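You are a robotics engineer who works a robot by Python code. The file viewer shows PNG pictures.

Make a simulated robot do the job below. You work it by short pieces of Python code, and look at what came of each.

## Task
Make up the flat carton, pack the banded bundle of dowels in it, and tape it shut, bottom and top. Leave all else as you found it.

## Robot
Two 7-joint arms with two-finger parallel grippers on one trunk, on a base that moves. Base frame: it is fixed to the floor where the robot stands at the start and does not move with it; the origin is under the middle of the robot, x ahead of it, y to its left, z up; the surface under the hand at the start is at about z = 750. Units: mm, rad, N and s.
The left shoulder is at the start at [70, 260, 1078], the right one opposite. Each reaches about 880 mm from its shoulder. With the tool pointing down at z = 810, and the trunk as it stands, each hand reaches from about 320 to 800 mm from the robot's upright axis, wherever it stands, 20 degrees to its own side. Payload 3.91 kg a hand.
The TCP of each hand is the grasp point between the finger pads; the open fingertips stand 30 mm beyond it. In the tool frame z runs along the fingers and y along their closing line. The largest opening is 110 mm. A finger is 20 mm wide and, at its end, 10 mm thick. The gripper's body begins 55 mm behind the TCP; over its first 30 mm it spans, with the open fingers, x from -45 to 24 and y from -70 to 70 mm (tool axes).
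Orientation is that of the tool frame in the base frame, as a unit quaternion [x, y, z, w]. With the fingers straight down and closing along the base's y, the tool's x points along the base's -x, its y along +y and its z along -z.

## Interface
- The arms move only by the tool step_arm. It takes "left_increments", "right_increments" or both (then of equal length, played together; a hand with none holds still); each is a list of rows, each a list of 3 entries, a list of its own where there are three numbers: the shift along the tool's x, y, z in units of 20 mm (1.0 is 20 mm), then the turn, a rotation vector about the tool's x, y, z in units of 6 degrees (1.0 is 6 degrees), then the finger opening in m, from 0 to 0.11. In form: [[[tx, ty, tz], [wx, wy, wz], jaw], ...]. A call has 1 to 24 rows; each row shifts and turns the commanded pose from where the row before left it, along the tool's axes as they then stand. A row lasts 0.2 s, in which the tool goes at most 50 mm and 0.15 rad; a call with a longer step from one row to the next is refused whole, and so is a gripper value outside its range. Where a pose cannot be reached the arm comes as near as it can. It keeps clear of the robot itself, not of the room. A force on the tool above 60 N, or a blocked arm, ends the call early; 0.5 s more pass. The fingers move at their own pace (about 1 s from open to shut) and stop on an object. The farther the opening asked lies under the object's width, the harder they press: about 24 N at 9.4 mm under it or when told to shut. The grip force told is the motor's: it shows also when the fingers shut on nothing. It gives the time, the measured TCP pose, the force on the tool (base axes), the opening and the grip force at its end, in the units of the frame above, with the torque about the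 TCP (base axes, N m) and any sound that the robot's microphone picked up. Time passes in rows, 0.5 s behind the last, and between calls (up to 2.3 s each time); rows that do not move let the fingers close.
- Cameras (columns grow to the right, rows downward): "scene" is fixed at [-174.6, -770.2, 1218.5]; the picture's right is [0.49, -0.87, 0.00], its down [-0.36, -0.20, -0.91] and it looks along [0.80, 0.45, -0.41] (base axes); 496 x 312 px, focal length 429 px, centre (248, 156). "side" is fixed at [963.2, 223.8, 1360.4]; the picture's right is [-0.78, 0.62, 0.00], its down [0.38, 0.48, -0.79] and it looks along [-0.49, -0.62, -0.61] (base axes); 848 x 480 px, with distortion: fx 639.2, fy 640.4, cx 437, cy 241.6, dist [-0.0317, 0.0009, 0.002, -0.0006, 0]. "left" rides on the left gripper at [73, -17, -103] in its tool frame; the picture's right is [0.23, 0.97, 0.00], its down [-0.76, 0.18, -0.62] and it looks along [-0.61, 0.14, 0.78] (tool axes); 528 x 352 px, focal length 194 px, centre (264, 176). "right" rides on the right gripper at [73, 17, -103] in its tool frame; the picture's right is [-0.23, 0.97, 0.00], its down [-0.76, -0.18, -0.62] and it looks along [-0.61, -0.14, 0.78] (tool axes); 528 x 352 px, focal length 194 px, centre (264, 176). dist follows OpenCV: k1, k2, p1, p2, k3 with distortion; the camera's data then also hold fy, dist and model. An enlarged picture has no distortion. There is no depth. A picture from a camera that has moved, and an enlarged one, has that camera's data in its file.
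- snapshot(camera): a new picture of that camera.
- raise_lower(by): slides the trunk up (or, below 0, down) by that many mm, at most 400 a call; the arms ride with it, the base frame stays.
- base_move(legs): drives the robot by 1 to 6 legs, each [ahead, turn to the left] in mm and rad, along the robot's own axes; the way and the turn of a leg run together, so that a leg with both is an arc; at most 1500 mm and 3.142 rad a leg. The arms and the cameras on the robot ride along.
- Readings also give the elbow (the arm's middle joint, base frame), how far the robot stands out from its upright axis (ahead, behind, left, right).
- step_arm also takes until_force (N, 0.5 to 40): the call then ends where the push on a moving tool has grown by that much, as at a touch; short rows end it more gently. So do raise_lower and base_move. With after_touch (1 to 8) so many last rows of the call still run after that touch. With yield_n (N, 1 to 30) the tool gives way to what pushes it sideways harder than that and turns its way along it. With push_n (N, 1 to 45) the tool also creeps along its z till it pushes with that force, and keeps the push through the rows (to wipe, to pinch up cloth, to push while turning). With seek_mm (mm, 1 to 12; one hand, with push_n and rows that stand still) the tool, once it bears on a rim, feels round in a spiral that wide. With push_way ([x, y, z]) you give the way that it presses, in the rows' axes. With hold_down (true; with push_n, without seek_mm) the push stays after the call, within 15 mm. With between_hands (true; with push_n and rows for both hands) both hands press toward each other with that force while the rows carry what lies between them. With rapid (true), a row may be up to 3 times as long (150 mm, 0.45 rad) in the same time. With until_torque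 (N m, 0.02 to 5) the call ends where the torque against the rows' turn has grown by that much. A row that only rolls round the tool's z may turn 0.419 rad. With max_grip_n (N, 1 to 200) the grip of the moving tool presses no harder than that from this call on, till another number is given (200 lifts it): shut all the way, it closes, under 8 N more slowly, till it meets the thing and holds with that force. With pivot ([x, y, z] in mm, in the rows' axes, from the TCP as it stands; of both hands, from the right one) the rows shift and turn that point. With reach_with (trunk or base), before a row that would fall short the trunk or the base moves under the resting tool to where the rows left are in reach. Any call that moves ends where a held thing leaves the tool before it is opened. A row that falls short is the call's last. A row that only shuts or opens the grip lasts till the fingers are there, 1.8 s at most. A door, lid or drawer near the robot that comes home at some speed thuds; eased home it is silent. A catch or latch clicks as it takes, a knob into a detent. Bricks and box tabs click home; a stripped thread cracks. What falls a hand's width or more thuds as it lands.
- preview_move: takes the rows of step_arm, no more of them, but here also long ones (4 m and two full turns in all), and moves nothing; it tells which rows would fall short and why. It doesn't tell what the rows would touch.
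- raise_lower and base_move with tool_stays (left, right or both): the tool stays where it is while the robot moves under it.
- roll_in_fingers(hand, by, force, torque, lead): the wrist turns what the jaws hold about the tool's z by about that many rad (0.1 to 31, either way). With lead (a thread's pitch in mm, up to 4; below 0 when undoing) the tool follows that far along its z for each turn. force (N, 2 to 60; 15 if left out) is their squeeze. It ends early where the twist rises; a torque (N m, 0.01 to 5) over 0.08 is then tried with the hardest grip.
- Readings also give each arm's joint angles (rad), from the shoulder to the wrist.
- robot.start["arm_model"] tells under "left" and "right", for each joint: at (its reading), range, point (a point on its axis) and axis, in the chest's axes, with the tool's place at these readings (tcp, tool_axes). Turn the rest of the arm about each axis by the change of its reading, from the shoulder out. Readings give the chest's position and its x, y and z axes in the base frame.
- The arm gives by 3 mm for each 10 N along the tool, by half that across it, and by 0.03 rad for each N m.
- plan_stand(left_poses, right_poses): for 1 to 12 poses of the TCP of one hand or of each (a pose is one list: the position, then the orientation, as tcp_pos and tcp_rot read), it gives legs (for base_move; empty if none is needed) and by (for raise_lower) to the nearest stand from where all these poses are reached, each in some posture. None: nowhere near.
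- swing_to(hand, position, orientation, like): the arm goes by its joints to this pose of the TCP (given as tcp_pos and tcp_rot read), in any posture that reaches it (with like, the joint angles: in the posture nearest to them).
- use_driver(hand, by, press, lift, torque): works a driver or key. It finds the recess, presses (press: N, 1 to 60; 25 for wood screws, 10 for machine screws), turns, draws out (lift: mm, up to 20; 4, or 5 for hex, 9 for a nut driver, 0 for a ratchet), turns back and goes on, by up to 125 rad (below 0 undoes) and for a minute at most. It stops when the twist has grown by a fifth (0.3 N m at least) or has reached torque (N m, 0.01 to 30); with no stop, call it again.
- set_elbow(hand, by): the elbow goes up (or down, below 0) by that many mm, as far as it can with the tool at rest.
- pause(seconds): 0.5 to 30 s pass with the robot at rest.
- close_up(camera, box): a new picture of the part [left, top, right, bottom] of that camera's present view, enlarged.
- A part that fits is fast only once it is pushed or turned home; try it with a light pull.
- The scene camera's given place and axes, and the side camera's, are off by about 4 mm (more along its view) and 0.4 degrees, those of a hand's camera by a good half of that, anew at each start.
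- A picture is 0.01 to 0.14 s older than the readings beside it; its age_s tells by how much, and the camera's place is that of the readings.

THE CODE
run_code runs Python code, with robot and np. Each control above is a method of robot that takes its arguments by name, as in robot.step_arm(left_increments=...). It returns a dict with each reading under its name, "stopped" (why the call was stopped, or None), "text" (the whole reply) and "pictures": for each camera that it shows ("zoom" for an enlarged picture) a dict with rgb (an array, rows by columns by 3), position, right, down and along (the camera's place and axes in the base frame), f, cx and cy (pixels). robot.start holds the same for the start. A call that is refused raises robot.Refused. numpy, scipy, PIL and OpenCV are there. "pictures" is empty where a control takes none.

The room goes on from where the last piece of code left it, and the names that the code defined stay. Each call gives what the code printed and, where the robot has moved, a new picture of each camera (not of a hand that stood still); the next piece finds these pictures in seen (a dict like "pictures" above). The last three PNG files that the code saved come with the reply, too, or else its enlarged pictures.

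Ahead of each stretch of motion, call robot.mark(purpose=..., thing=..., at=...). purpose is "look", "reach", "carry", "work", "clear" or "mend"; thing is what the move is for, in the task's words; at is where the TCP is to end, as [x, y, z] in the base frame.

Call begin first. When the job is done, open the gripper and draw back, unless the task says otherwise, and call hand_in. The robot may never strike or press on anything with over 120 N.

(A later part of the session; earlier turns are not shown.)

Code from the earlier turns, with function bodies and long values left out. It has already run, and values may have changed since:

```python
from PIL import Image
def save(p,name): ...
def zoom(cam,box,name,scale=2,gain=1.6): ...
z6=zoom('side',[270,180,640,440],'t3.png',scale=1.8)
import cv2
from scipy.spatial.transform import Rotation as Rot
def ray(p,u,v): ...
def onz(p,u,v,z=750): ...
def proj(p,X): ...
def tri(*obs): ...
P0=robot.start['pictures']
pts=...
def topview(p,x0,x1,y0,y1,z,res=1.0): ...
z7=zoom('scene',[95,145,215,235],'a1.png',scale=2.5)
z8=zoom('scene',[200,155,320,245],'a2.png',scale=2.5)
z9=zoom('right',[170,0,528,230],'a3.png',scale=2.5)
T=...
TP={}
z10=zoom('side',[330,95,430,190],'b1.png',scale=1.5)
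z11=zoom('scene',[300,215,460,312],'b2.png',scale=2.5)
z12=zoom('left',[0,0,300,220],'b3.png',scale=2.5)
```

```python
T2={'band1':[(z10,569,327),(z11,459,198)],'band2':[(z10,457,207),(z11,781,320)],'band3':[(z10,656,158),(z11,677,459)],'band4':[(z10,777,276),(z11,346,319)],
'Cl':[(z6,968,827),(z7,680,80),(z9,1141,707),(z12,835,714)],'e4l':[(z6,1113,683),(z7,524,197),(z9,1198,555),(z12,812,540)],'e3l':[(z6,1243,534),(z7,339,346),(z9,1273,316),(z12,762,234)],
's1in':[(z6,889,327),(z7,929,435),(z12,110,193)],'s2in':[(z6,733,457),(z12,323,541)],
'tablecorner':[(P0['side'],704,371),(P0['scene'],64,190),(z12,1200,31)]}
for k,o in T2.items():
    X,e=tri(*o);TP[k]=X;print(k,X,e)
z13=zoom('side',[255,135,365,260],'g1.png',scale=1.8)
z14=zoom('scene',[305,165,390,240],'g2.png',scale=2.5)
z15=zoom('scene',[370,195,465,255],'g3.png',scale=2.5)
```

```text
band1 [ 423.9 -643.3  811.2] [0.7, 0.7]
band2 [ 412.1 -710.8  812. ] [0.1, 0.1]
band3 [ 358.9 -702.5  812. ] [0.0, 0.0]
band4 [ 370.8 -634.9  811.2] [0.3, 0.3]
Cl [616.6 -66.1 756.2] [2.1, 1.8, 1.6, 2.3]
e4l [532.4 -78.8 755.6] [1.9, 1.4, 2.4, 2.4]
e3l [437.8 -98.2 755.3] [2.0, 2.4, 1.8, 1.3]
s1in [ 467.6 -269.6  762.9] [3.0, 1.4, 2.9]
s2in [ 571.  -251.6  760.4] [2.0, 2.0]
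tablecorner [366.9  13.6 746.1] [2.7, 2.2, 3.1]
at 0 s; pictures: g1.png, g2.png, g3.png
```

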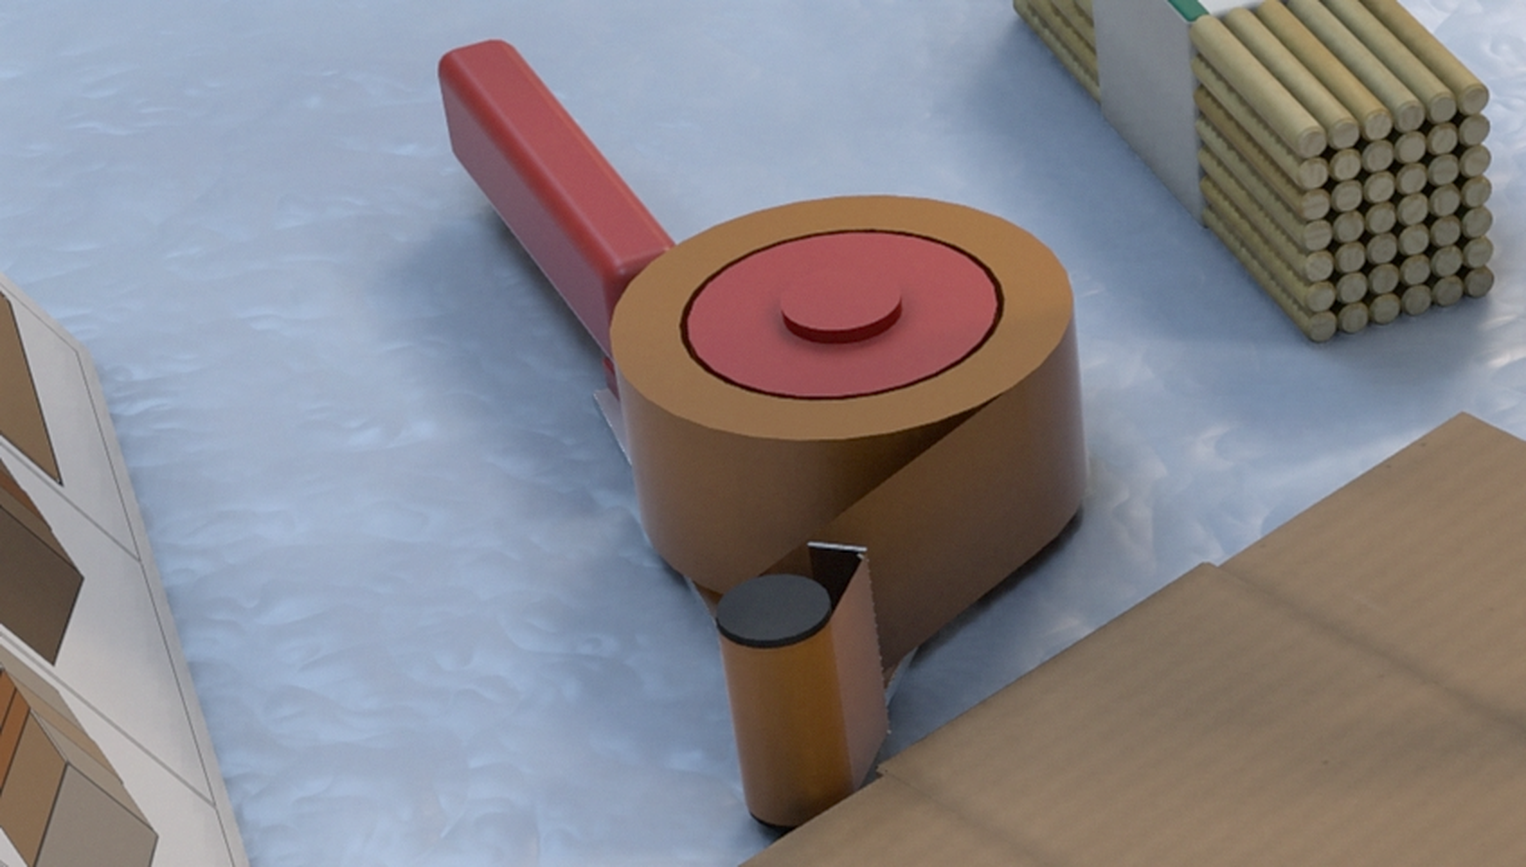

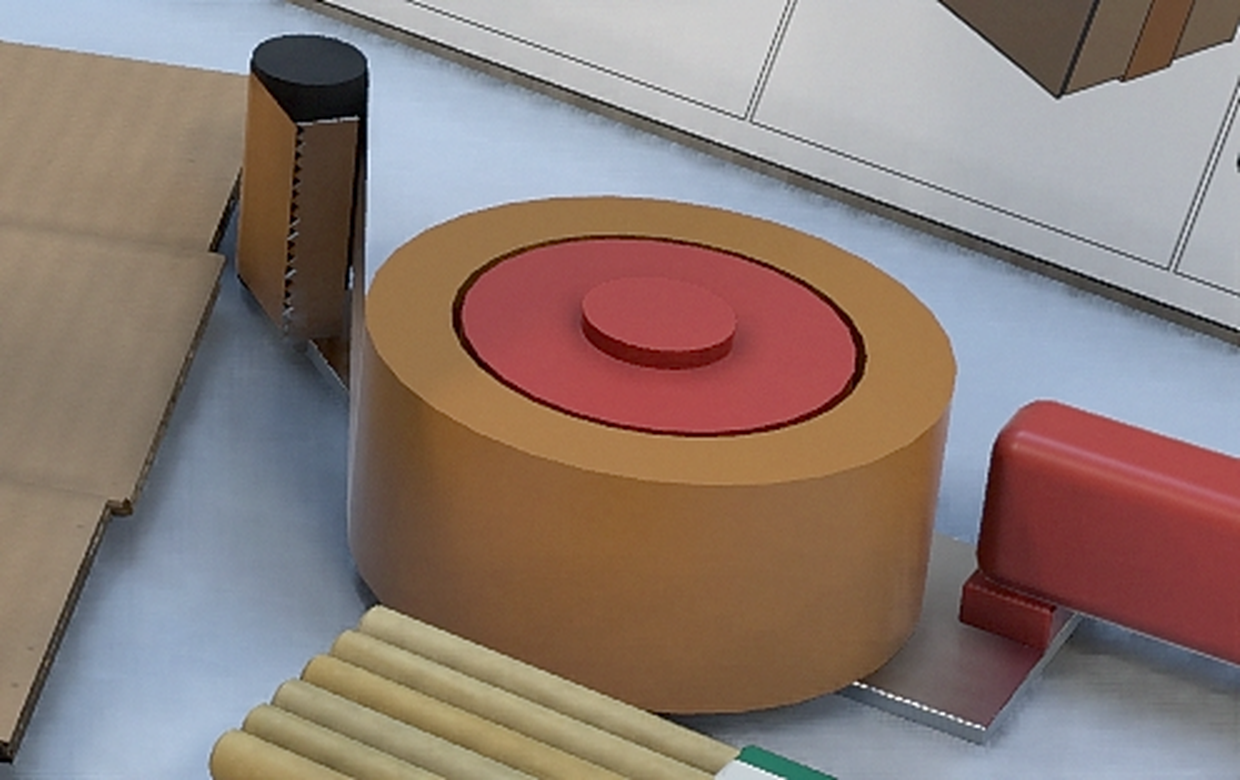

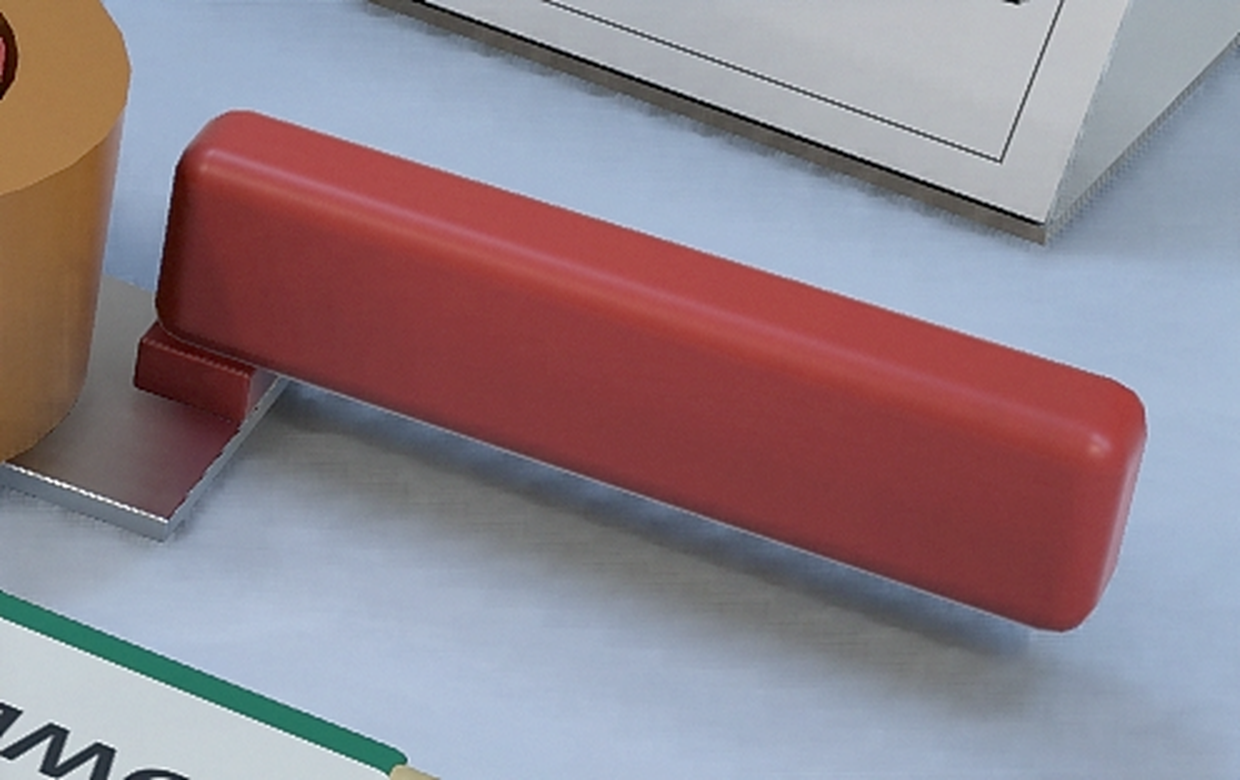

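```python
T3={'roller':[(z13,773,607),(z14,309,60)],'hub':[(z13,841,302),(z14,659,314)],'bladetip':[(z13,866,549),(z14,297,123)],'bladeroot':[(z13,809,545),(z14,358,118)],
'hend':[(z13,477,48),(z15,1112,410)]}
for k,o in T3.items():
    X,e=tri(*o);TP[k]=X;print(k,X,e)
def topview2(p,x0,x1,y0,y1,z,res=0.3,g=20):
    xs=np.arange(x1,x0,-res);ys=np.arange(y1,y0,-res)
    Y,X=np.meshgrid(ys,xs)
    W=np.stack([X,Y,np.full_like(X,z)],-1)
    q=dict(p);q['scale']=1
    uv=proj(q,W).astype(np.float32)
    im=cv2.remap(np.asarray(p['rgb']).astype(np.uint8),uv[...,0],uv[...,1],cv2.INTER_CUBIC)
    im=(255*np.clip(im*1.6/255,0,1)**0.8).astype(np.uint8)
    o=im.copy()
    for x in range(int(np.ceil(x0/g))*g,int(x1),g):
        r=int((x1-x)/res);cv2.line(o,(0,r),(im.shape[1],r),(255,255,0),1)
    for y in range(int(np.ceil(y0/g))*g,int(y1),g):
        c=int((y1-y)/res);cv2.line(o,(c,0),(c,im.shape[0]),(255,255,0),1)
    im=cv2.addWeighted(im,0.65,o,0.35,0)
    for x in range(int(np.ceil(x0/g))*g,int(x1),g):
        r=int((x1-x)/res);cv2.putText(im,str(x),(2,r-2),0,0.45,(255,255,0),1)
    for y in range(int(np.ceil(y0/g))*g,int(y1),g):
        c=int((y1-y)/res);cv2.putText(im,str(y),(c+2,12),0,0.45,(255,255,0),1)
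    return im
Image.fromarray(topview2(z13,480,680,-800,-460,803)).save('gt1.png')
Image.fromarray(topview2(z14,480,680,-800,-460,803)).save('gt2.png')
Image.fromarray(np.vstack([topview2(z13,540,640,-800,-460,792),topview2(z15,540,640,-800,-460,792)])).save('gt3.png')
```

```text
roller [ 632.3 -491.9  805.4] [0.3, 0.3]
hub [ 559.5 -588.5  806.7] [0.1, 0.1]
bladetip [ 605.2 -499.6  804.5] [0.2, 0.2]
bladeroot [ 613.9 -509.4  804.1] [0.0, 0.0]
hend [ 561.3 -776.6  794.1] [0.5, 0.5]
at 0 s; pictures: gt1.png, gt2.png, gt3.png
```

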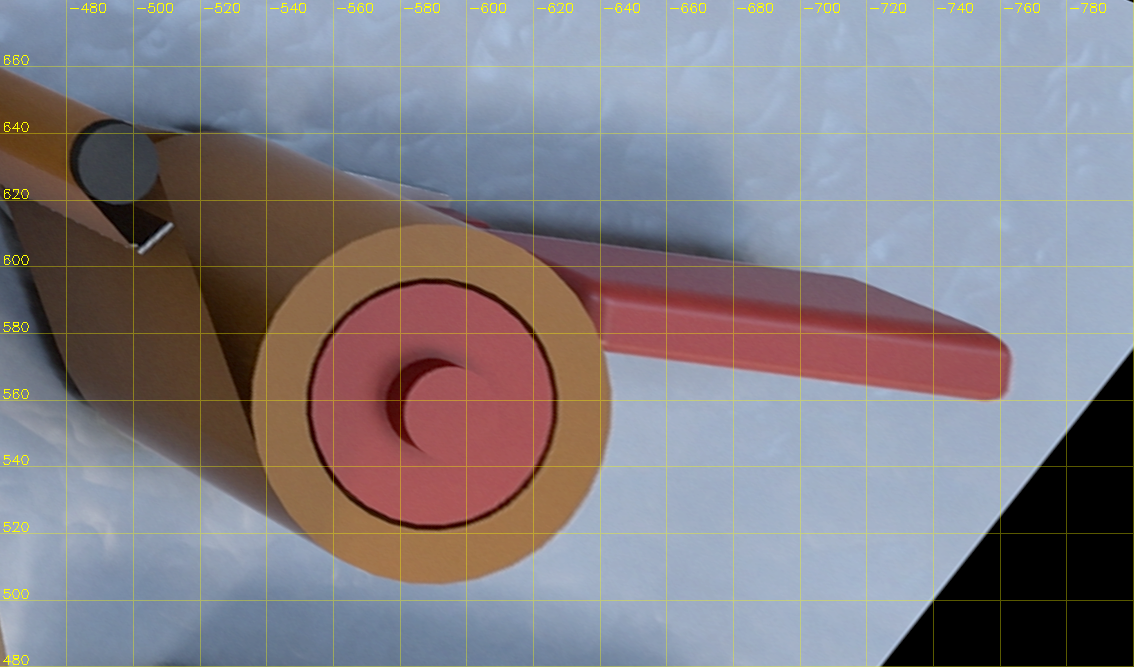

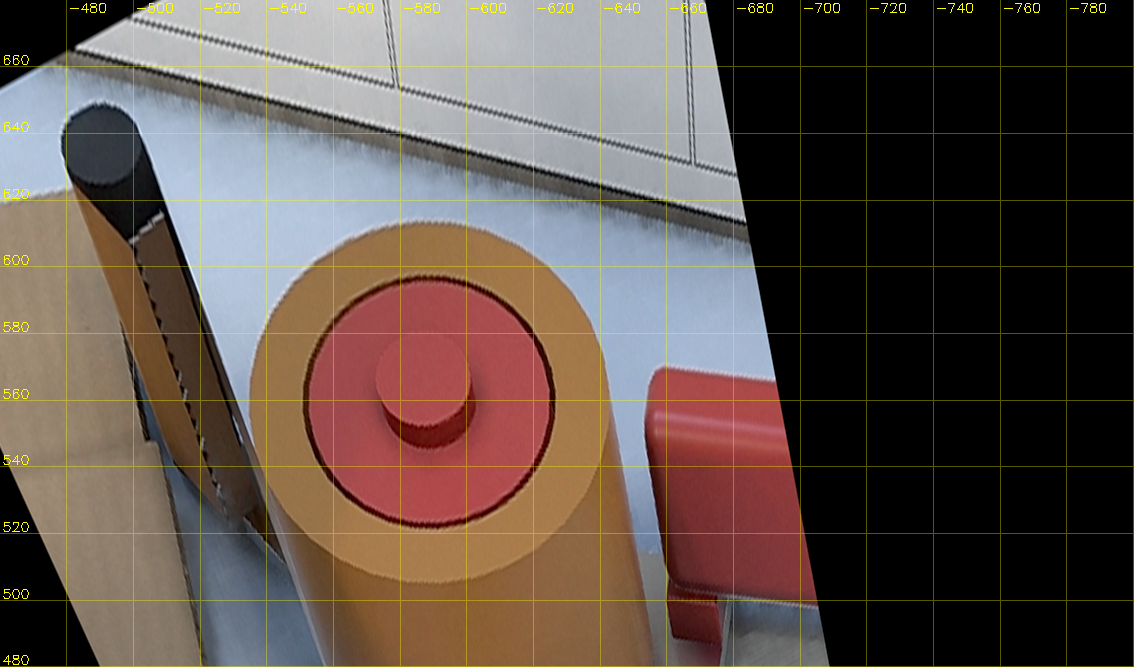

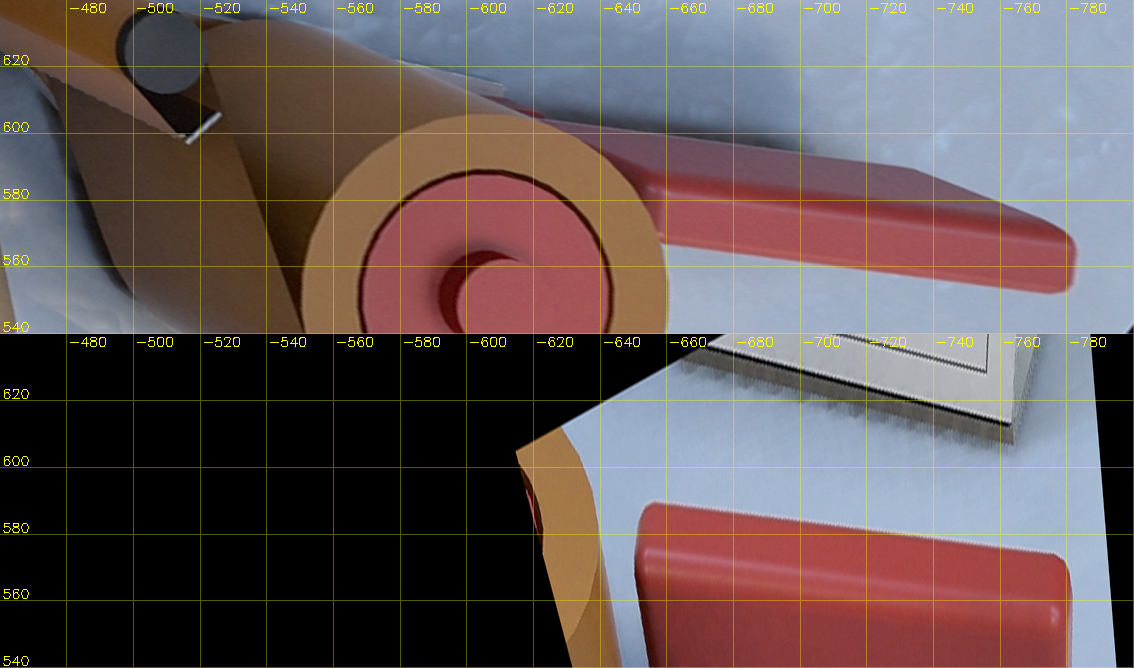

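```python
S=P0['scene'];SD=P0['side'];PL=P0['left'];PR=P0['right']
print('fan base',tri((S,116,289),(PL,316,126)))
print('fan base floor',onz(S,116,289,30),onz(PL,316,126,30))
print('sign top left',tri((S,331,48),(SD,64,209)),'bottom left',tri((S,290,153),(SD,257,345)))
print('sign br',onz(S,450,212,750))
print('bottle base',onz(S,221,262,750),onz(SD,491,195,750))
o,d=ray(S,217,148); b=onz(S,221,262,750); t=np.linalg.norm(b[:2]-o[:2])/np.linalg.norm(d[:2]); print('cap',o+d*t)
fb=onz(S,116,289,30)
for uv in [(22,30),(140,85),(85,115),(75,30)]:
    o,d=ray(S,*uv); t=np.linalg.norm(fb[:2]-o[:2])/np.linalg.norm(d[:2]); print('fan head',o+d*t)
AM=robot.start['arm_model']
def rodr(a,t):
    K=np.array([[0,-a[2],a[1]],[a[2],0,-a[0]],[-a[1],a[0],0]])
    return np.eye(3)+np.sin(t)*K+(1-np.cos(t))*K@K
AMn={h:dict(at=np.array(m['at']),rng=np.array(m['range']),pt=np.array(m['point']),ax=np.array([np.array(a)/np.linalg.norm(a) for a in m['axis']]),tcp=np.array(m['tcp']),R=Rot.from_matrix(np.array(m['tool_axes']).T).as_matrix()) for h,m in AM.items()}
def fk(h,q):
    m=AMn[h];R=np.eye(3);t=np.zeros(3);P=[];A=[]
    for i in range(7):
        P.append(R@m['pt'][i]+t);A.append(R@m['ax'][i])
        Ri=rodr(m['ax'][i],q[i]-m['at'][i]);ti=m['pt'][i]-Ri@m['pt'][i]
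        t=R@ti+t;R=R@Ri
    return R@m['tcp']+t,R@m['R'],np.array(P),np.array(A)
def rotvec(R):
    return cv2.Rodrigues(R)[0].ravel()
def ik(h,p,R,q0,it=60,cen=0.05):
    m=AMn[h];q=np.array(q0,float);lo,hi=m['rng'][:,0]+0.03,m['rng'][:,1]-0.03;mid=(lo+hi)/2;hw=(hi-lo)/2
    for k in range(it):
        pc,Rc,P,A=fk(h,q)
        e=np.r_[(p-pc)/300,rotvec(R@Rc.T)]
        if k>8 and np.linalg.norm(e)<1e-3: break
        J=np.vstack([np.cross(A,pc-P).T/300,A.T])
        g=-cen*((q-mid)/hw)**5*(1 if k<8 else 0)
        w=np.ones(7)
        for _ in range(3):
            Jw=J*w;Ji=Jw.T@np.linalg.inv(Jw@Jw.T+1e-3*np.eye(6))
            dq=Ji@e+(np.eye(7)-Ji@Jw)@(g*w)
            bad=((q>=hi-1e-6)&(dq>0))|((q<=lo+1e-6)&(dq<0))
            if not (bad&(w>0)).any(): break
            w[bad]=0
        n=np.abs(dq).max()
        if n>0.3:dq*=0.3/n
        q=np.clip(q+dq,lo,hi)
    pc,Rc,P,A=fk(h,q)
    return q,np.linalg.norm(p-pc),np.linalg.norm(rotvec(R@Rc.T)),P
for h in AMn:
    p,R,P,A=fk(h,np.zeros(7));print(h,p);print(np.round(R,2));print(P);print(np.round(A,2))
z16=zoom('side',[430,0,580,200],'h1.png',scale=1.8,gain=2.5)
z17=zoom('side',[600,0,848,360],'h2.png',scale=1.8,gain=2.5)
z18=zoom('side',[580,200,848,480],'h3.png',scale=1.8,gain=3)
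```

```text
fan base (array([753.3, 359.5,  15.9]), [3.0, 3.0])
fan base floor [739.8 347.8  30. ] [750.7 352.5  30. ]
sign top left (array([ 932.7, -398.8, 1012.4]), [2.2, 2.2]) bottom left (array([ 791.1, -358.9,  758.7]), [2.2, 2.2])
sign br [ 691.4 -762.5  750. ]
bottle base [ 323.3 -437.8  750. ] [ 315.7 -441.2  750. ]
cap [ 323.  -437.3  963.1]
fan head [ 626.   431.9 1041. ]
fan head [869.5 227.8 848.1]
fan head [732.8 353.5 762.7]
fan head [ 741.5  346.4 1032.9]
left [  70.   260.2 -878.1]
[[-1.  0.  0.]
 [ 0.  1. -0.]
 [-0. -0. -1.]]
[[  69.8  188.     0. ]
 [  69.8  260.4   -0. ]
 [  69.8  260.4 -113.6]
 [ 100.9  260.4 -378.5]
 [  69.9  260.3 -610.5]
 [  69.9  260.3 -688.1]
 [  70.   260.3 -743.1]]
[[ 0. -1.  0.]
 [ 1.  0.  0.]
 [-0.  0.  1.]
 [-0. -1.  0.]
 [ 1.  0.  0.]
 [ 0. -1.  0.]
 [-0.  0.  1.]]
right [  70.1 -259.9 -877.8]
[[-1. -0.  0.]
 [-0.  1. -0.]
 [-0. -0. -1.]]
[[  69.8 -187.6    0.1]
 [  69.8 -259.9    0.1]
 [  69.9 -259.9 -113.4]
 [ 101.  -260.  -378.3]
 [  70.  -260.  -610.3]
 [  70.1 -259.9 -687.8]
 [  70.1 -260.  -742.8]]
[[ 0. -1.  0.]
 [-1. -0. -0.]
 [ 0. -0. -1.]
 [ 0. -1.  0.]
 [-1. -0. -0.]
 [ 0. -1.  0.]
 [ 0. -0. -1.]]
at 0 s; pictures: h1.png, h2.png, h3.png
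```

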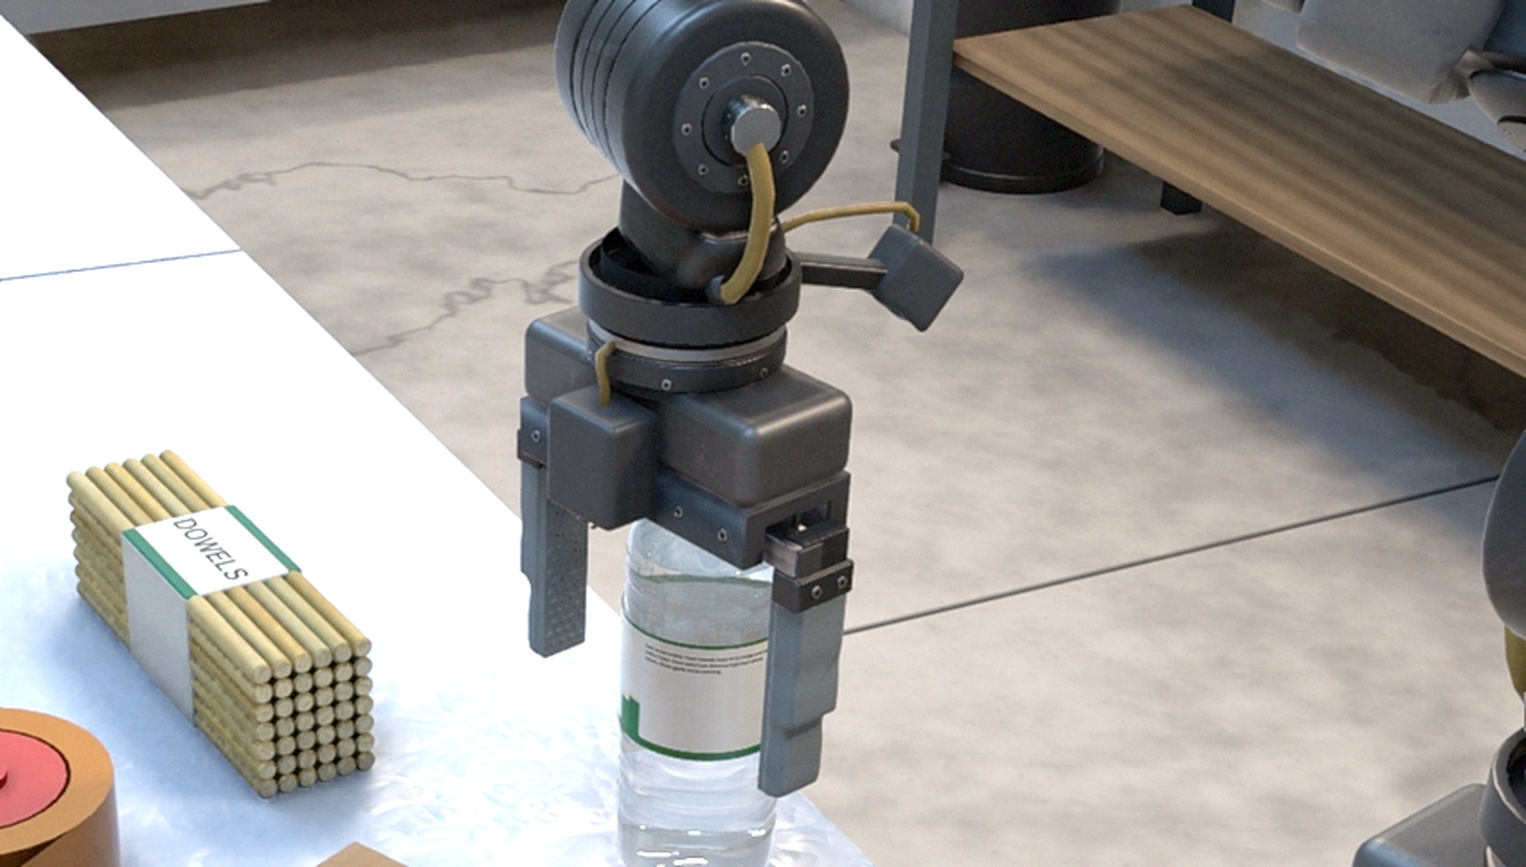

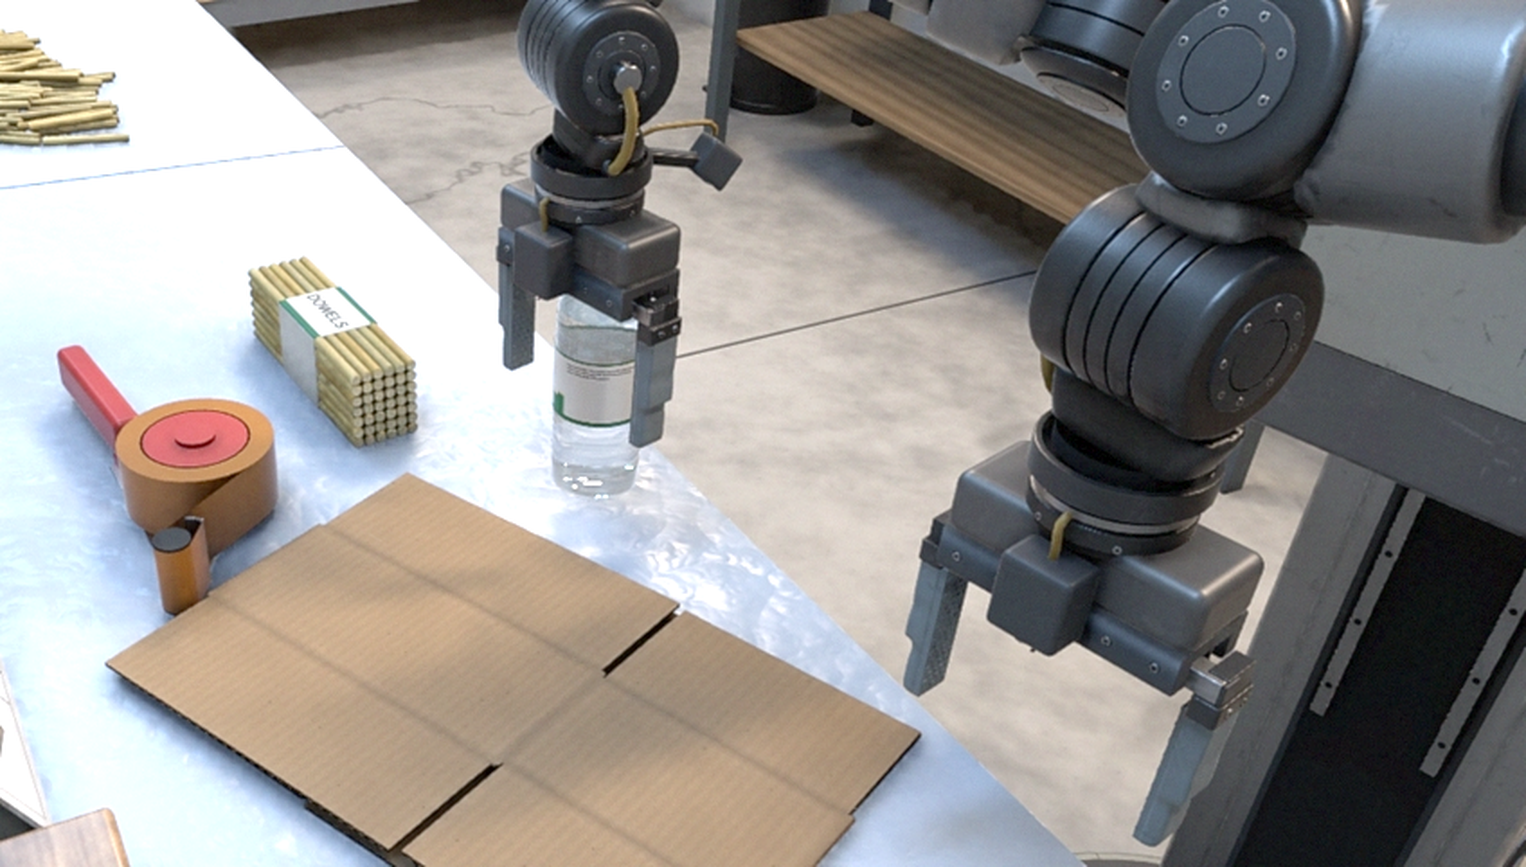

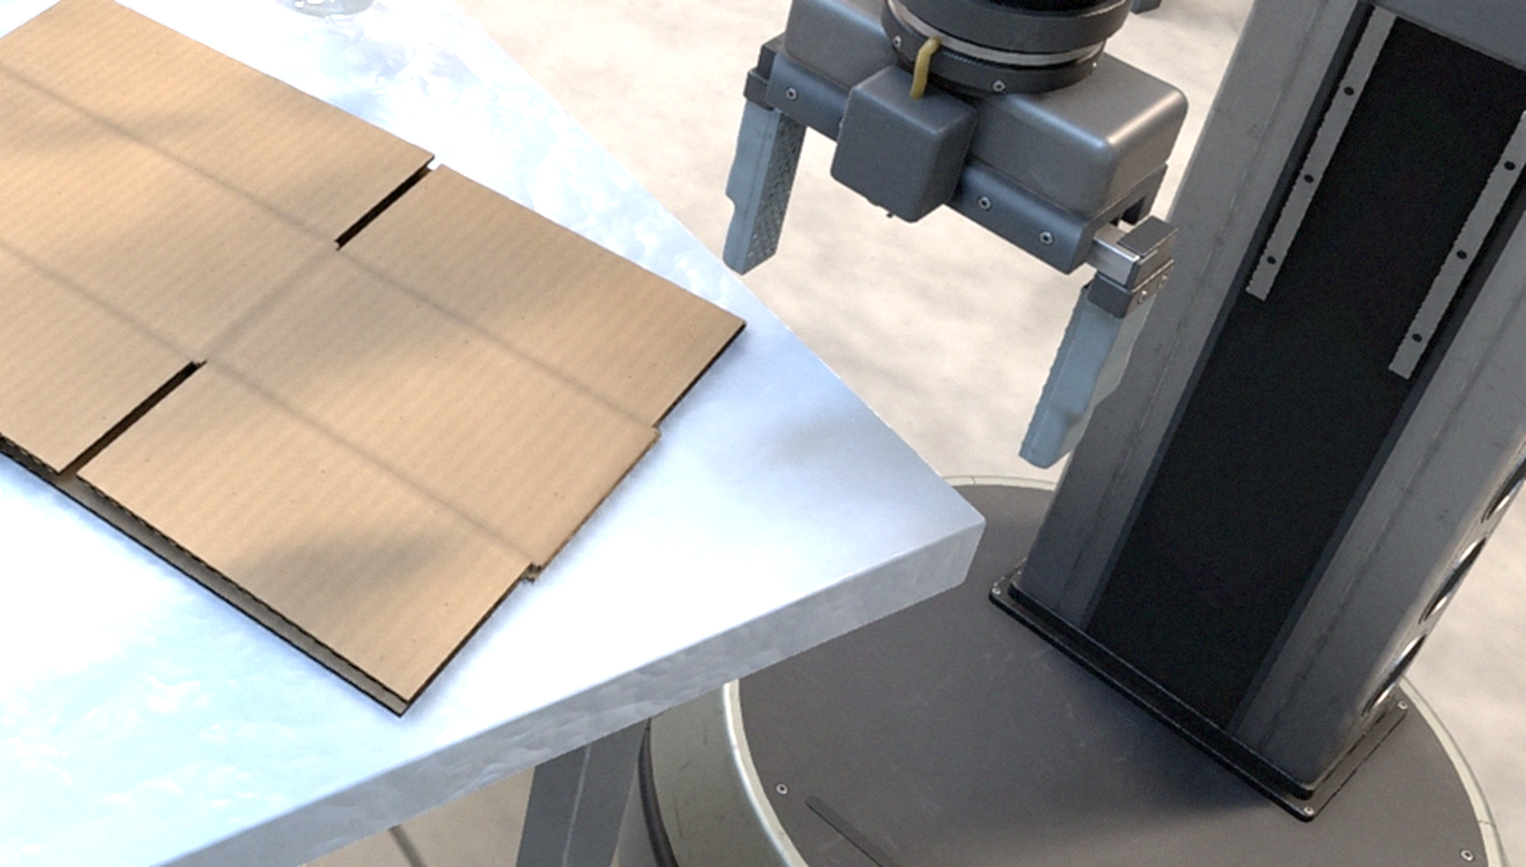

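```python
import time
Z=np.array([0,0,1.0]);D2R=np.pi/180
def un(v): v=np.array(v,float); return v/np.linalg.norm(v)
def frame(z,x):
    z=un(z);x=np.array(x,float);x=un(x-z*(x@z));return np.column_stack([x,np.cross(z,x),z])
def Rz(a): return rodr(Z,a)
def hv(a): return np.array([np.cos(a*D2R),np.sin(a*D2R),0])
def ikw(h,p,R,base,q0,**k):
    bx,by,hd,cz=base;B=Rz(hd);o=np.array([bx,by,cz])
    q,ep,er,P=ik(h,B.T@(p-o),B.T@R,q0,**k)
    return q,ep,er,P@B.T+o
def gun_tool(roller,t,psi,tilt,ga=25):
    a=-(t*np.cos(psi*D2R)+Z*np.sin(psi*D2R)); c=np.cross(t,-Z); b=np.cross(a,c)
    p=roller-(231-ga)*a-34*b
    return p,frame(a*np.cos(tilt*D2R)-c*np.sin(tilt*D2R),c)
def tape_poses(C,t,top,tilt):
    C=np.array([C[0],C[1],0.])
    L=[(-133,top-45,88),(-133,top+5,88),(-60,top+13,90),(0,top+13,90),(60,top+13,85),(115,top+13,70),(120,top+13,50),(133,top,32),(133,top-45,32),(140,top-65,60)]
    return [gun_tool(C+t*s+Z*z,t,psi,tilt) for s,z,psi in L]
rng=np.random.default_rng(0)
def best_track(h,poses,base,n=6):
    m=AMn[h];best=None
    for i in range(n):
        q=rng.uniform(m['rng'][:,0]*0.6,m['rng'][:,1]*0.6);q[0]=rng.uniform(0.5,2);q[2]=rng.uniform(-2,-0.5);q[3]=rng.uniform(0.8,2)
        worst=0;Q=[];PP=[]
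        for j,(p,R) in enumerate(poses):
            q,ep,er,P=ikw(h,p,R,base,q,it=40 if j==0 else 20);worst=max(worst,ep+er*300);Q.append(q);PP.append(P)
            if best is not None and worst>max(best[0],1): break
        else:
            Q=np.array(Q);mar=np.minimum(Q-m['rng'][:,0],m['rng'][:,1]-Q).min()
            if best is None or (round(worst),-mar)<(round(best[0]),-best[1]): best=(worst,mar,Q,np.array(PP))
    return best
t0=time.time()
for hd in (0,-0.4):
  for cz in (1200,1350):
    for ta in (-104,-125,-150):
        b=best_track('right',tape_poses((500,-150),hv(ta),940,32),(0,0,hd,cz),n=3)
        print(hd,cz,ta,round(b[0],1),round(b[1],2),np.round(b[2][0],1),np.round(b[2][-2],1))
print(time.time()-t0)
print('shelf leg',onz(PL,385,35,0),'bench leg',onz(SD,541,65,0))
print(robot.preview_move(right_increments=[[[-5,0,-1],[0,0,-10],0.0]])['text'])
```

```text
0 1200 -104 12.1 0.03 [ 2.1 -0.2 -2.5  1.1 -0.4  1.5  0.4] [ 2.   0.9 -2.5  1.3 -1.4  1.5 -1.7]
0 1200 -125 0.0 0.11 [ 2.  -0.1 -2.4  0.8 -1.   1.5  0.2] [ 1.9  1.6 -2.   2.  -1.   0.9 -0.6]
0 1200 -150 77.1 0.03 [ 1.9 -0.  -2.2  0.6 -1.3  1.3  0.2] [ 0.6  2.  -1.3  2.5 -0.   0.5 -0.3]
0 1350 -104 0.0 0.1 [ 1.8 -0.2 -2.4  0.9 -0.9  1.2 -0. ] [ 1.6  0.9 -2.4  1.2 -0.9  1.4 -1.4]
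0 1350 -125 0.0 0.24 [ 1.7 -0.2 -2.3  0.7 -1.1  1.2  0. ] [ 1.3  1.5 -1.9  1.9 -0.6  0.9 -0.8]
0 1350 -150 37.0 0.03 [ 1.7  0.1 -2.2  0.9 -0.8  1.   0.6] [ 1.4  1.7 -2.4  2.4  0.1  0.2 -0.7]
-0.4 1200 -104 120.4 0.03 [ 2.1 -0.4 -2.4  0.9  0.2  1.6  0.9] [ 1.6  0.5 -2.1  0.9  0.9  1.9  0.6]
-0.4 1200 -125 95.4 0.03 [ 2.  -0.4 -2.5  0.7  0.4  1.5  1.3] [ 2.   0.9 -2.3  1.8 -0.2  1.1 -0.3]
-0.4 1200 -150 66.8 0.03 [ 1.9 -0.4 -2.5  0.5  0.3  1.5  1.5] [ 2.   1.2 -2.3  2.5 -0.2  0.2 -0. ]
-0.4 1350 -104 157.4 0.03 [ 1.9 -0.4 -2.5  1.   0.1  1.2  0.6] [ 1.5  0.3 -2.5  0.7 -0.4  1.7 -1. ]
-0.4 1350 -125 120.8 0.03 [ 1.8 -0.4 -2.5  0.8  0.1  1.3  0.9] [ 1.6  0.8 -2.2  1.6 -0.3  1.  -0.6]
-0.4 1350 -150 72.5 0.03 [ 1.7 -0.4 -2.5  0.6  0.   1.2  1.2] [ 1.4  1.1 -2.2  2.2 -0.1  0.2 -0.4]
1.3427700996398926
shelf leg [310.4 489.6   0. ] bench leg [-1562.2 -2040.7     0. ]
every row is in reach
at 0 s; pictures: scene, side
```

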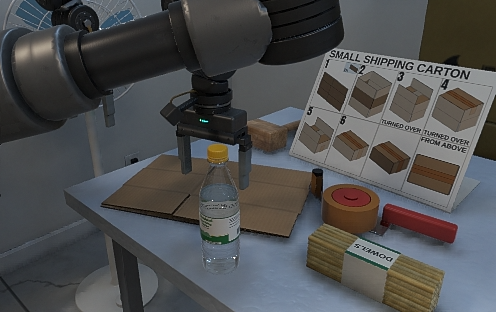

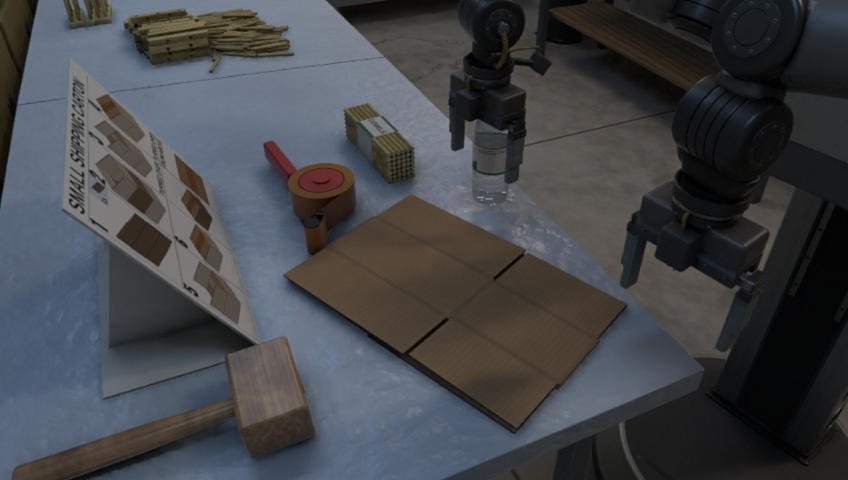

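```python
z19=zoom('left',[280,0,528,165],'s1.png',scale=2.5,gain=2.5)
z20=zoom('left',[360,200,528,352],'s2.png',scale=2,gain=2.0)
for z in (0,200,400,600,800):print(z,proj(PL,[310,490,z]))
z21=zoom('scene',[0,0,200,200],'s3.png',scale=2,gain=2.0)
```

```text
0 [385.1  34.9]
200 [413.5  38. ]
400 [459.1  43. ]
600 [544.9  52.5]
800 [765.1  76.7]
at 0 s; pictures: s1.png, s2.png, s3.png
```

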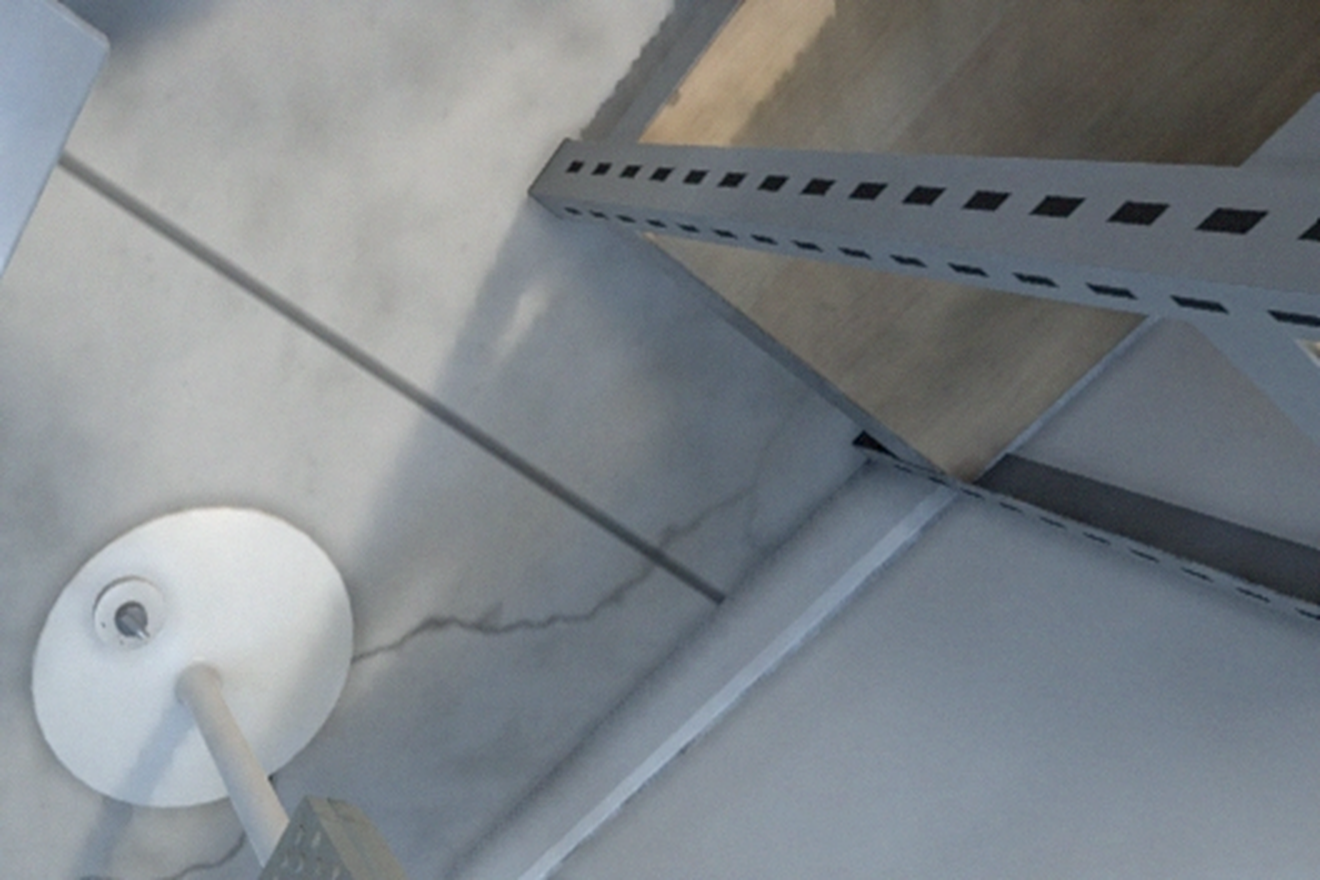

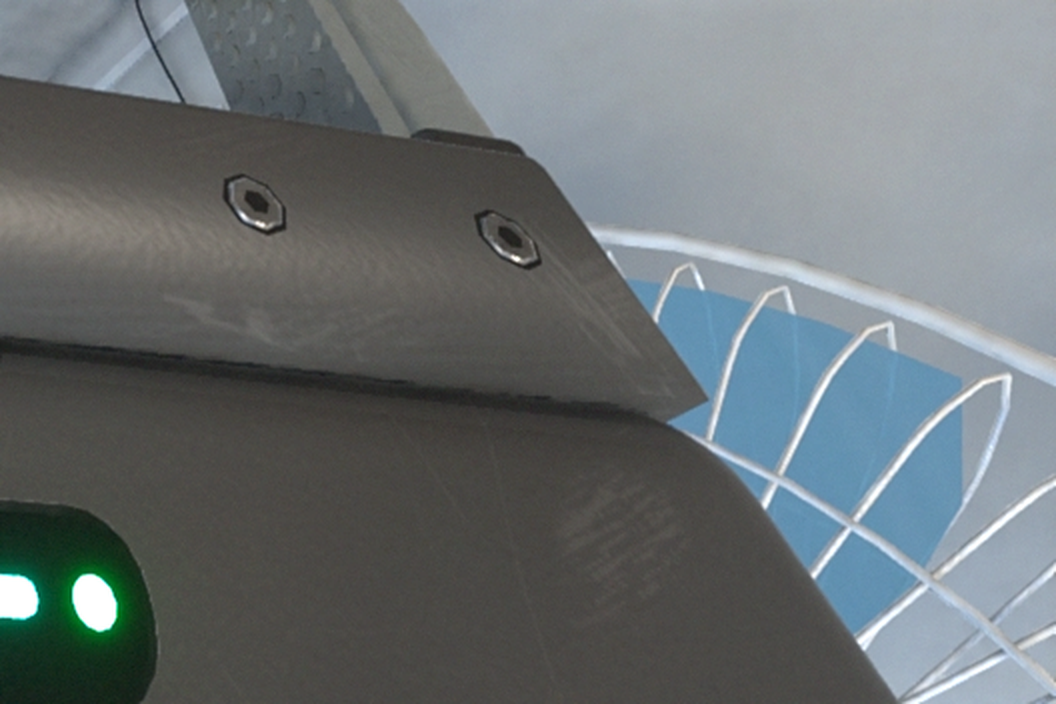

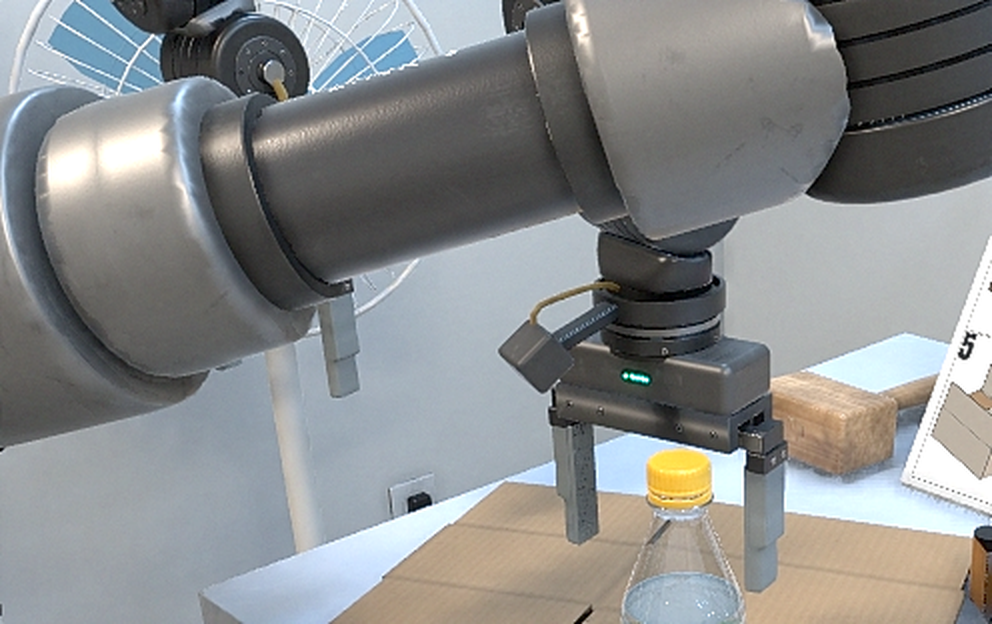

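```python
E0=un([-0.197,0.980,0]);N0=np.cross(E0,Z)
FL=np.array([485.1,-88.3,750]);FR=np.array([567,-492,750.])
GA=un([0.123,0.992,0]);GH=np.array([570,-717,778.])
def tipose(tip,R): return np.array(tip,float)-30*R[:,2],R
def inward(d,el,camup=True):
    z=d*np.cos(el*D2R)-Z*np.sin(el*D2R); x=d*np.sin(el*D2R)+Z*np.cos(el*D2R)
    return frame(z,x if camup else -x)
def stages(C,ta,tilt):
    t=hv(ta);c=np.cross(t,-Z);C=np.array([C[0],C[1],0.])
    st={}
    st['openL']=('left',[tipose(FL+Z*8,inward(-E0,35))])
    st['openR']=('right',[tipose(FR+E0*172*(1-np.cos(a))+Z*172*np.sin(a),inward(E0,90,False)) for a in (0,0.7,1.5,2.1)])
    st['gun']=('right',[(GH+25*GA+Z*h,inward(GA,tilt)) for h in (0,100)])
    st['tapeB']=('right',tape_poses(C,t,940,tilt));st['tapeT']=('right',tape_poses(C,t,857,tilt))
    st['bundle']=('right',[(np.array([391,-673,800.]),frame(-Z,[-0.17,-0.98,0])),(C+Z*1000,frame(-Z,t))])
    for nm,h,s in (('turnL','left',1),('turnR','right',-1)):
        L=[]
        for a,z in ((180,888),(135,930),(90,930),(45,930),(0,803)):
            L.append(tipose(C-s*t*122+Z*z,rodr(t,a*D2R)@inward(s*t,10)))
        st[nm]=(h,L)
    st['holdL']=('left',[tipose(C+50*t+Z*940,inward(un(t+c),45)),tipose(C+50*t+Z*857,inward(un(t+c),45))])
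    return st
def evalb(b3,C,ta,tilt,czs=(1150,1250,1350)):
    out={}
    for k,(h,ps) in stages(C,ta,tilt).items():
        out[k]=[]
        for cz in czs:
            b=best_track(h,ps,(*b3,cz),n=3);out[k].append(round(b[1],2) if b[0]<1.5 else -round(b[0]))
    return out
t0=time.time()
for b3 in [(0,-200,0.3),(0,-150,0.15),(0,-200,0.1),(30,-140,0.0),(-30,-220,0.2)]:
    print(b3,{k:[float(x) for x in v] for k,v in evalb(b3,(505,-190),-110,35).items()})
print(time.time()-t0)
```

```text
(0, -200, 0.3) {'openL': [0.63, 0.46, 0.07], 'openR': [0.08, 0.17, 0.09], 'gun': [0.04, 0.14, -60.0], 'tapeB': [0.17, 0.18, 0.31], 'tapeT': [0.24, 0.12, 0.21], 'bundle': [0.17, 0.1, 0.2], 'turnL': [-109.0, -100.0, -330.0], 'turnR': [-229.0, -56.0, 0.03], 'holdL': [0.49, 0.48, 0.45]}
(0, -150, 0.15) {'openL': [-91.0, 0.49, 0.31], 'openR': [0.2, 0.1, 0.32], 'gun': [0.14, -48.0, -109.0], 'tapeB': [0.14, 0.15, 0.17], 'tapeT': [0.15, 0.09, 0.03], 'bundle': [0.03, 0.1, 0.1], 'turnL': [-30.0, -195.0, -287.0], 'turnR': [-150.0, -51.0, 0.16], 'holdL': [0.46, 0.5, 0.51]}
(0, -200, 0.1) {'openL': [0.4, 0.39, 0.5], 'openR': [0.05, 0.11, 0.24], 'gun': [0.06, -19.0, -81.0], 'tapeB': [-4.0, 0.03, -9.0], 'tapeT': [0.03, -5.0, -30.0], 'bundle': [0.07, 0.24, 0.09], 'turnL': [-13.0, -159.0, -241.0], 'turnR': [-248.0, -49.0, 0.14], 'holdL': [0.48, 0.57, 0.57]}
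(30, -140, 0.0) {'openL': [0.56, 0.48, 0.61], 'openR': [0.08, 0.15, 0.29], 'gun': [0.16, -53.0, -115.0], 'tapeB': [0.09, 0.11, 0.03], 'tapeT': [0.08, 0.03, -8.0], 'bundle': [0.11, 0.09, 0.09], 'turnL': [-8.0, -38.0, -171.0], 'turnR': [-266.0, -50.0, 0.06], 'holdL': [0.4, 0.34, 0.68]}
(-30, -220, 0.2) {'openL': [0.67, 0.21, 0.56], 'openR': [0.12, 0.21, 0.25], 'gun': [0.05, -17.0, -75.0], 'tapeB': [-20.0, 0.03, -28.0], 'tapeT': [0.03, -20.0, -44.0], 'bundle': [0.09, 0.07, 0.1], 'turnL': [-76.0, -242.0, -323.0], 'turnR': [-253.0, -47.0, 0.06], 'holdL': [0.64, 0.63, 0.58]}
7.902903079986572
at 0 s; pictures: none, as the robot has not moved
```

```python
LAST=robot.start
def pose(h,r=None):
    r=r or LAST
    return np.array(r[h+'_tcp_pos'],float),Rot.from_quat(r[h+'_tcp_rot']).as_matrix()
def base_now():
    c=LAST['chest position'];a=LAST['chest axes'][0];return (c[0],c[1],np.arctan2(a[1],a[0]),c[2])
def show(r,hs=('left','right')):
    print('t',r['time'],'stopped:',r['stopped'],{k:v for k,v in r.items() if not(k.startswith('left_') or k.startswith('right_')) and k not in ('stopped','text','time','pictures','chest axes','stands out','trunk travel left (down, up)','robot x, y, heading')})
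    for h in hs:
        print(' ',h,' '.join(f"{k[len(h)+1:]}={np.round(np.array(v,float),2).tolist() if not isinstance(v,str) else v}" for k,v in r.items() if k.startswith(h+'_')))
robot.mark(purpose='reach',thing='flat carton',at=[567,-507,800])
LAST=robot.raise_lower(by=150);show(LAST)
LAST=robot.base_move(legs=[[0,-1.52],[205,0],[0,1.79]]);print(LAST['text'])
```

```text
t 2.4 stopped: None {'chest position': [0.9, -0.0, 1228.9]}
  left tcp_pos=[457.9, -4.9, 1066.2] tcp_rot=[0.0, 1.0, -0.0, 0.0] force=[0.4, 0.4, 0.4] wrist_torque=[-0.01, -0.03, 0.0] finger_gap=110.0 finger_force=0.0 joint angles=[1.98, 0.0, -1.77, 1.74, -1.31, 0.37, -2.96] elbow=[418.6, 227.5, 1374.2]
  right tcp_pos=[387.1, -385.4, 1044.4] tcp_rot=[0.0, 1.0, 0.0, 0.0] force=[0.7, -0.2, 0.2] wrist_torque=[0.01, 0.0, -0.05] finger_gap=110.0 finger_force=0.1 joint angles=[2.14, 1.07, -1.99, 2.31, -1.46, 0.25, 2.76] elbow=[246.5, -576.2, 1329.0]
time: 12.2
left_tcp_pos: [454.6, -73.2, 1067.6]
left_tcp_rot: [-0.153, 0.988, 0.0, 0.0]
left_force: [0.1, -0.5, 0.4]
left_wrist_torque: [0.03, -0.01, -0.01]
left_finger_gap: 110.0
left_finger_force: 0.1
left_joint angles: [1.983, -0.002, -1.766, 1.738, -1.307, 0.374, -2.964]
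left_elbow: [347.7, 136.3, 1374.9]
right_tcp_pos: [503.8, -456.7, 1046.1]
right_tcp_rot: [-0.154, 0.988, 0.001, 0.0]
right_force: [-0.1, -0.2, -0.2]
right_wrist_torque: [0.04, 0.0, 0.01]
right_finger_gap: 110.0
right_finger_force: 0.0
right_joint angles: [2.14, 1.075, -1.988, 2.307, -1.463, 0.255, 2.763]
right_elbow: [431.9, -680.7, 1329.5]
trunk travel left (down, up): [-738.0, 202.0]
robot x, y, heading: [18.9, -205.1, 0.311]
stands out: [502.0, 284.0, 323.0, 652.0]
chest position: [18.7, -208.1, 1228.6]
chest axes: [[0.9526, 0.3041, -0.0001], [-0.3041, 0.9526, 0.0003], [0.0001, -0.0003, 1.0]]
at 12 s; pictures: scene, right, left, side
```

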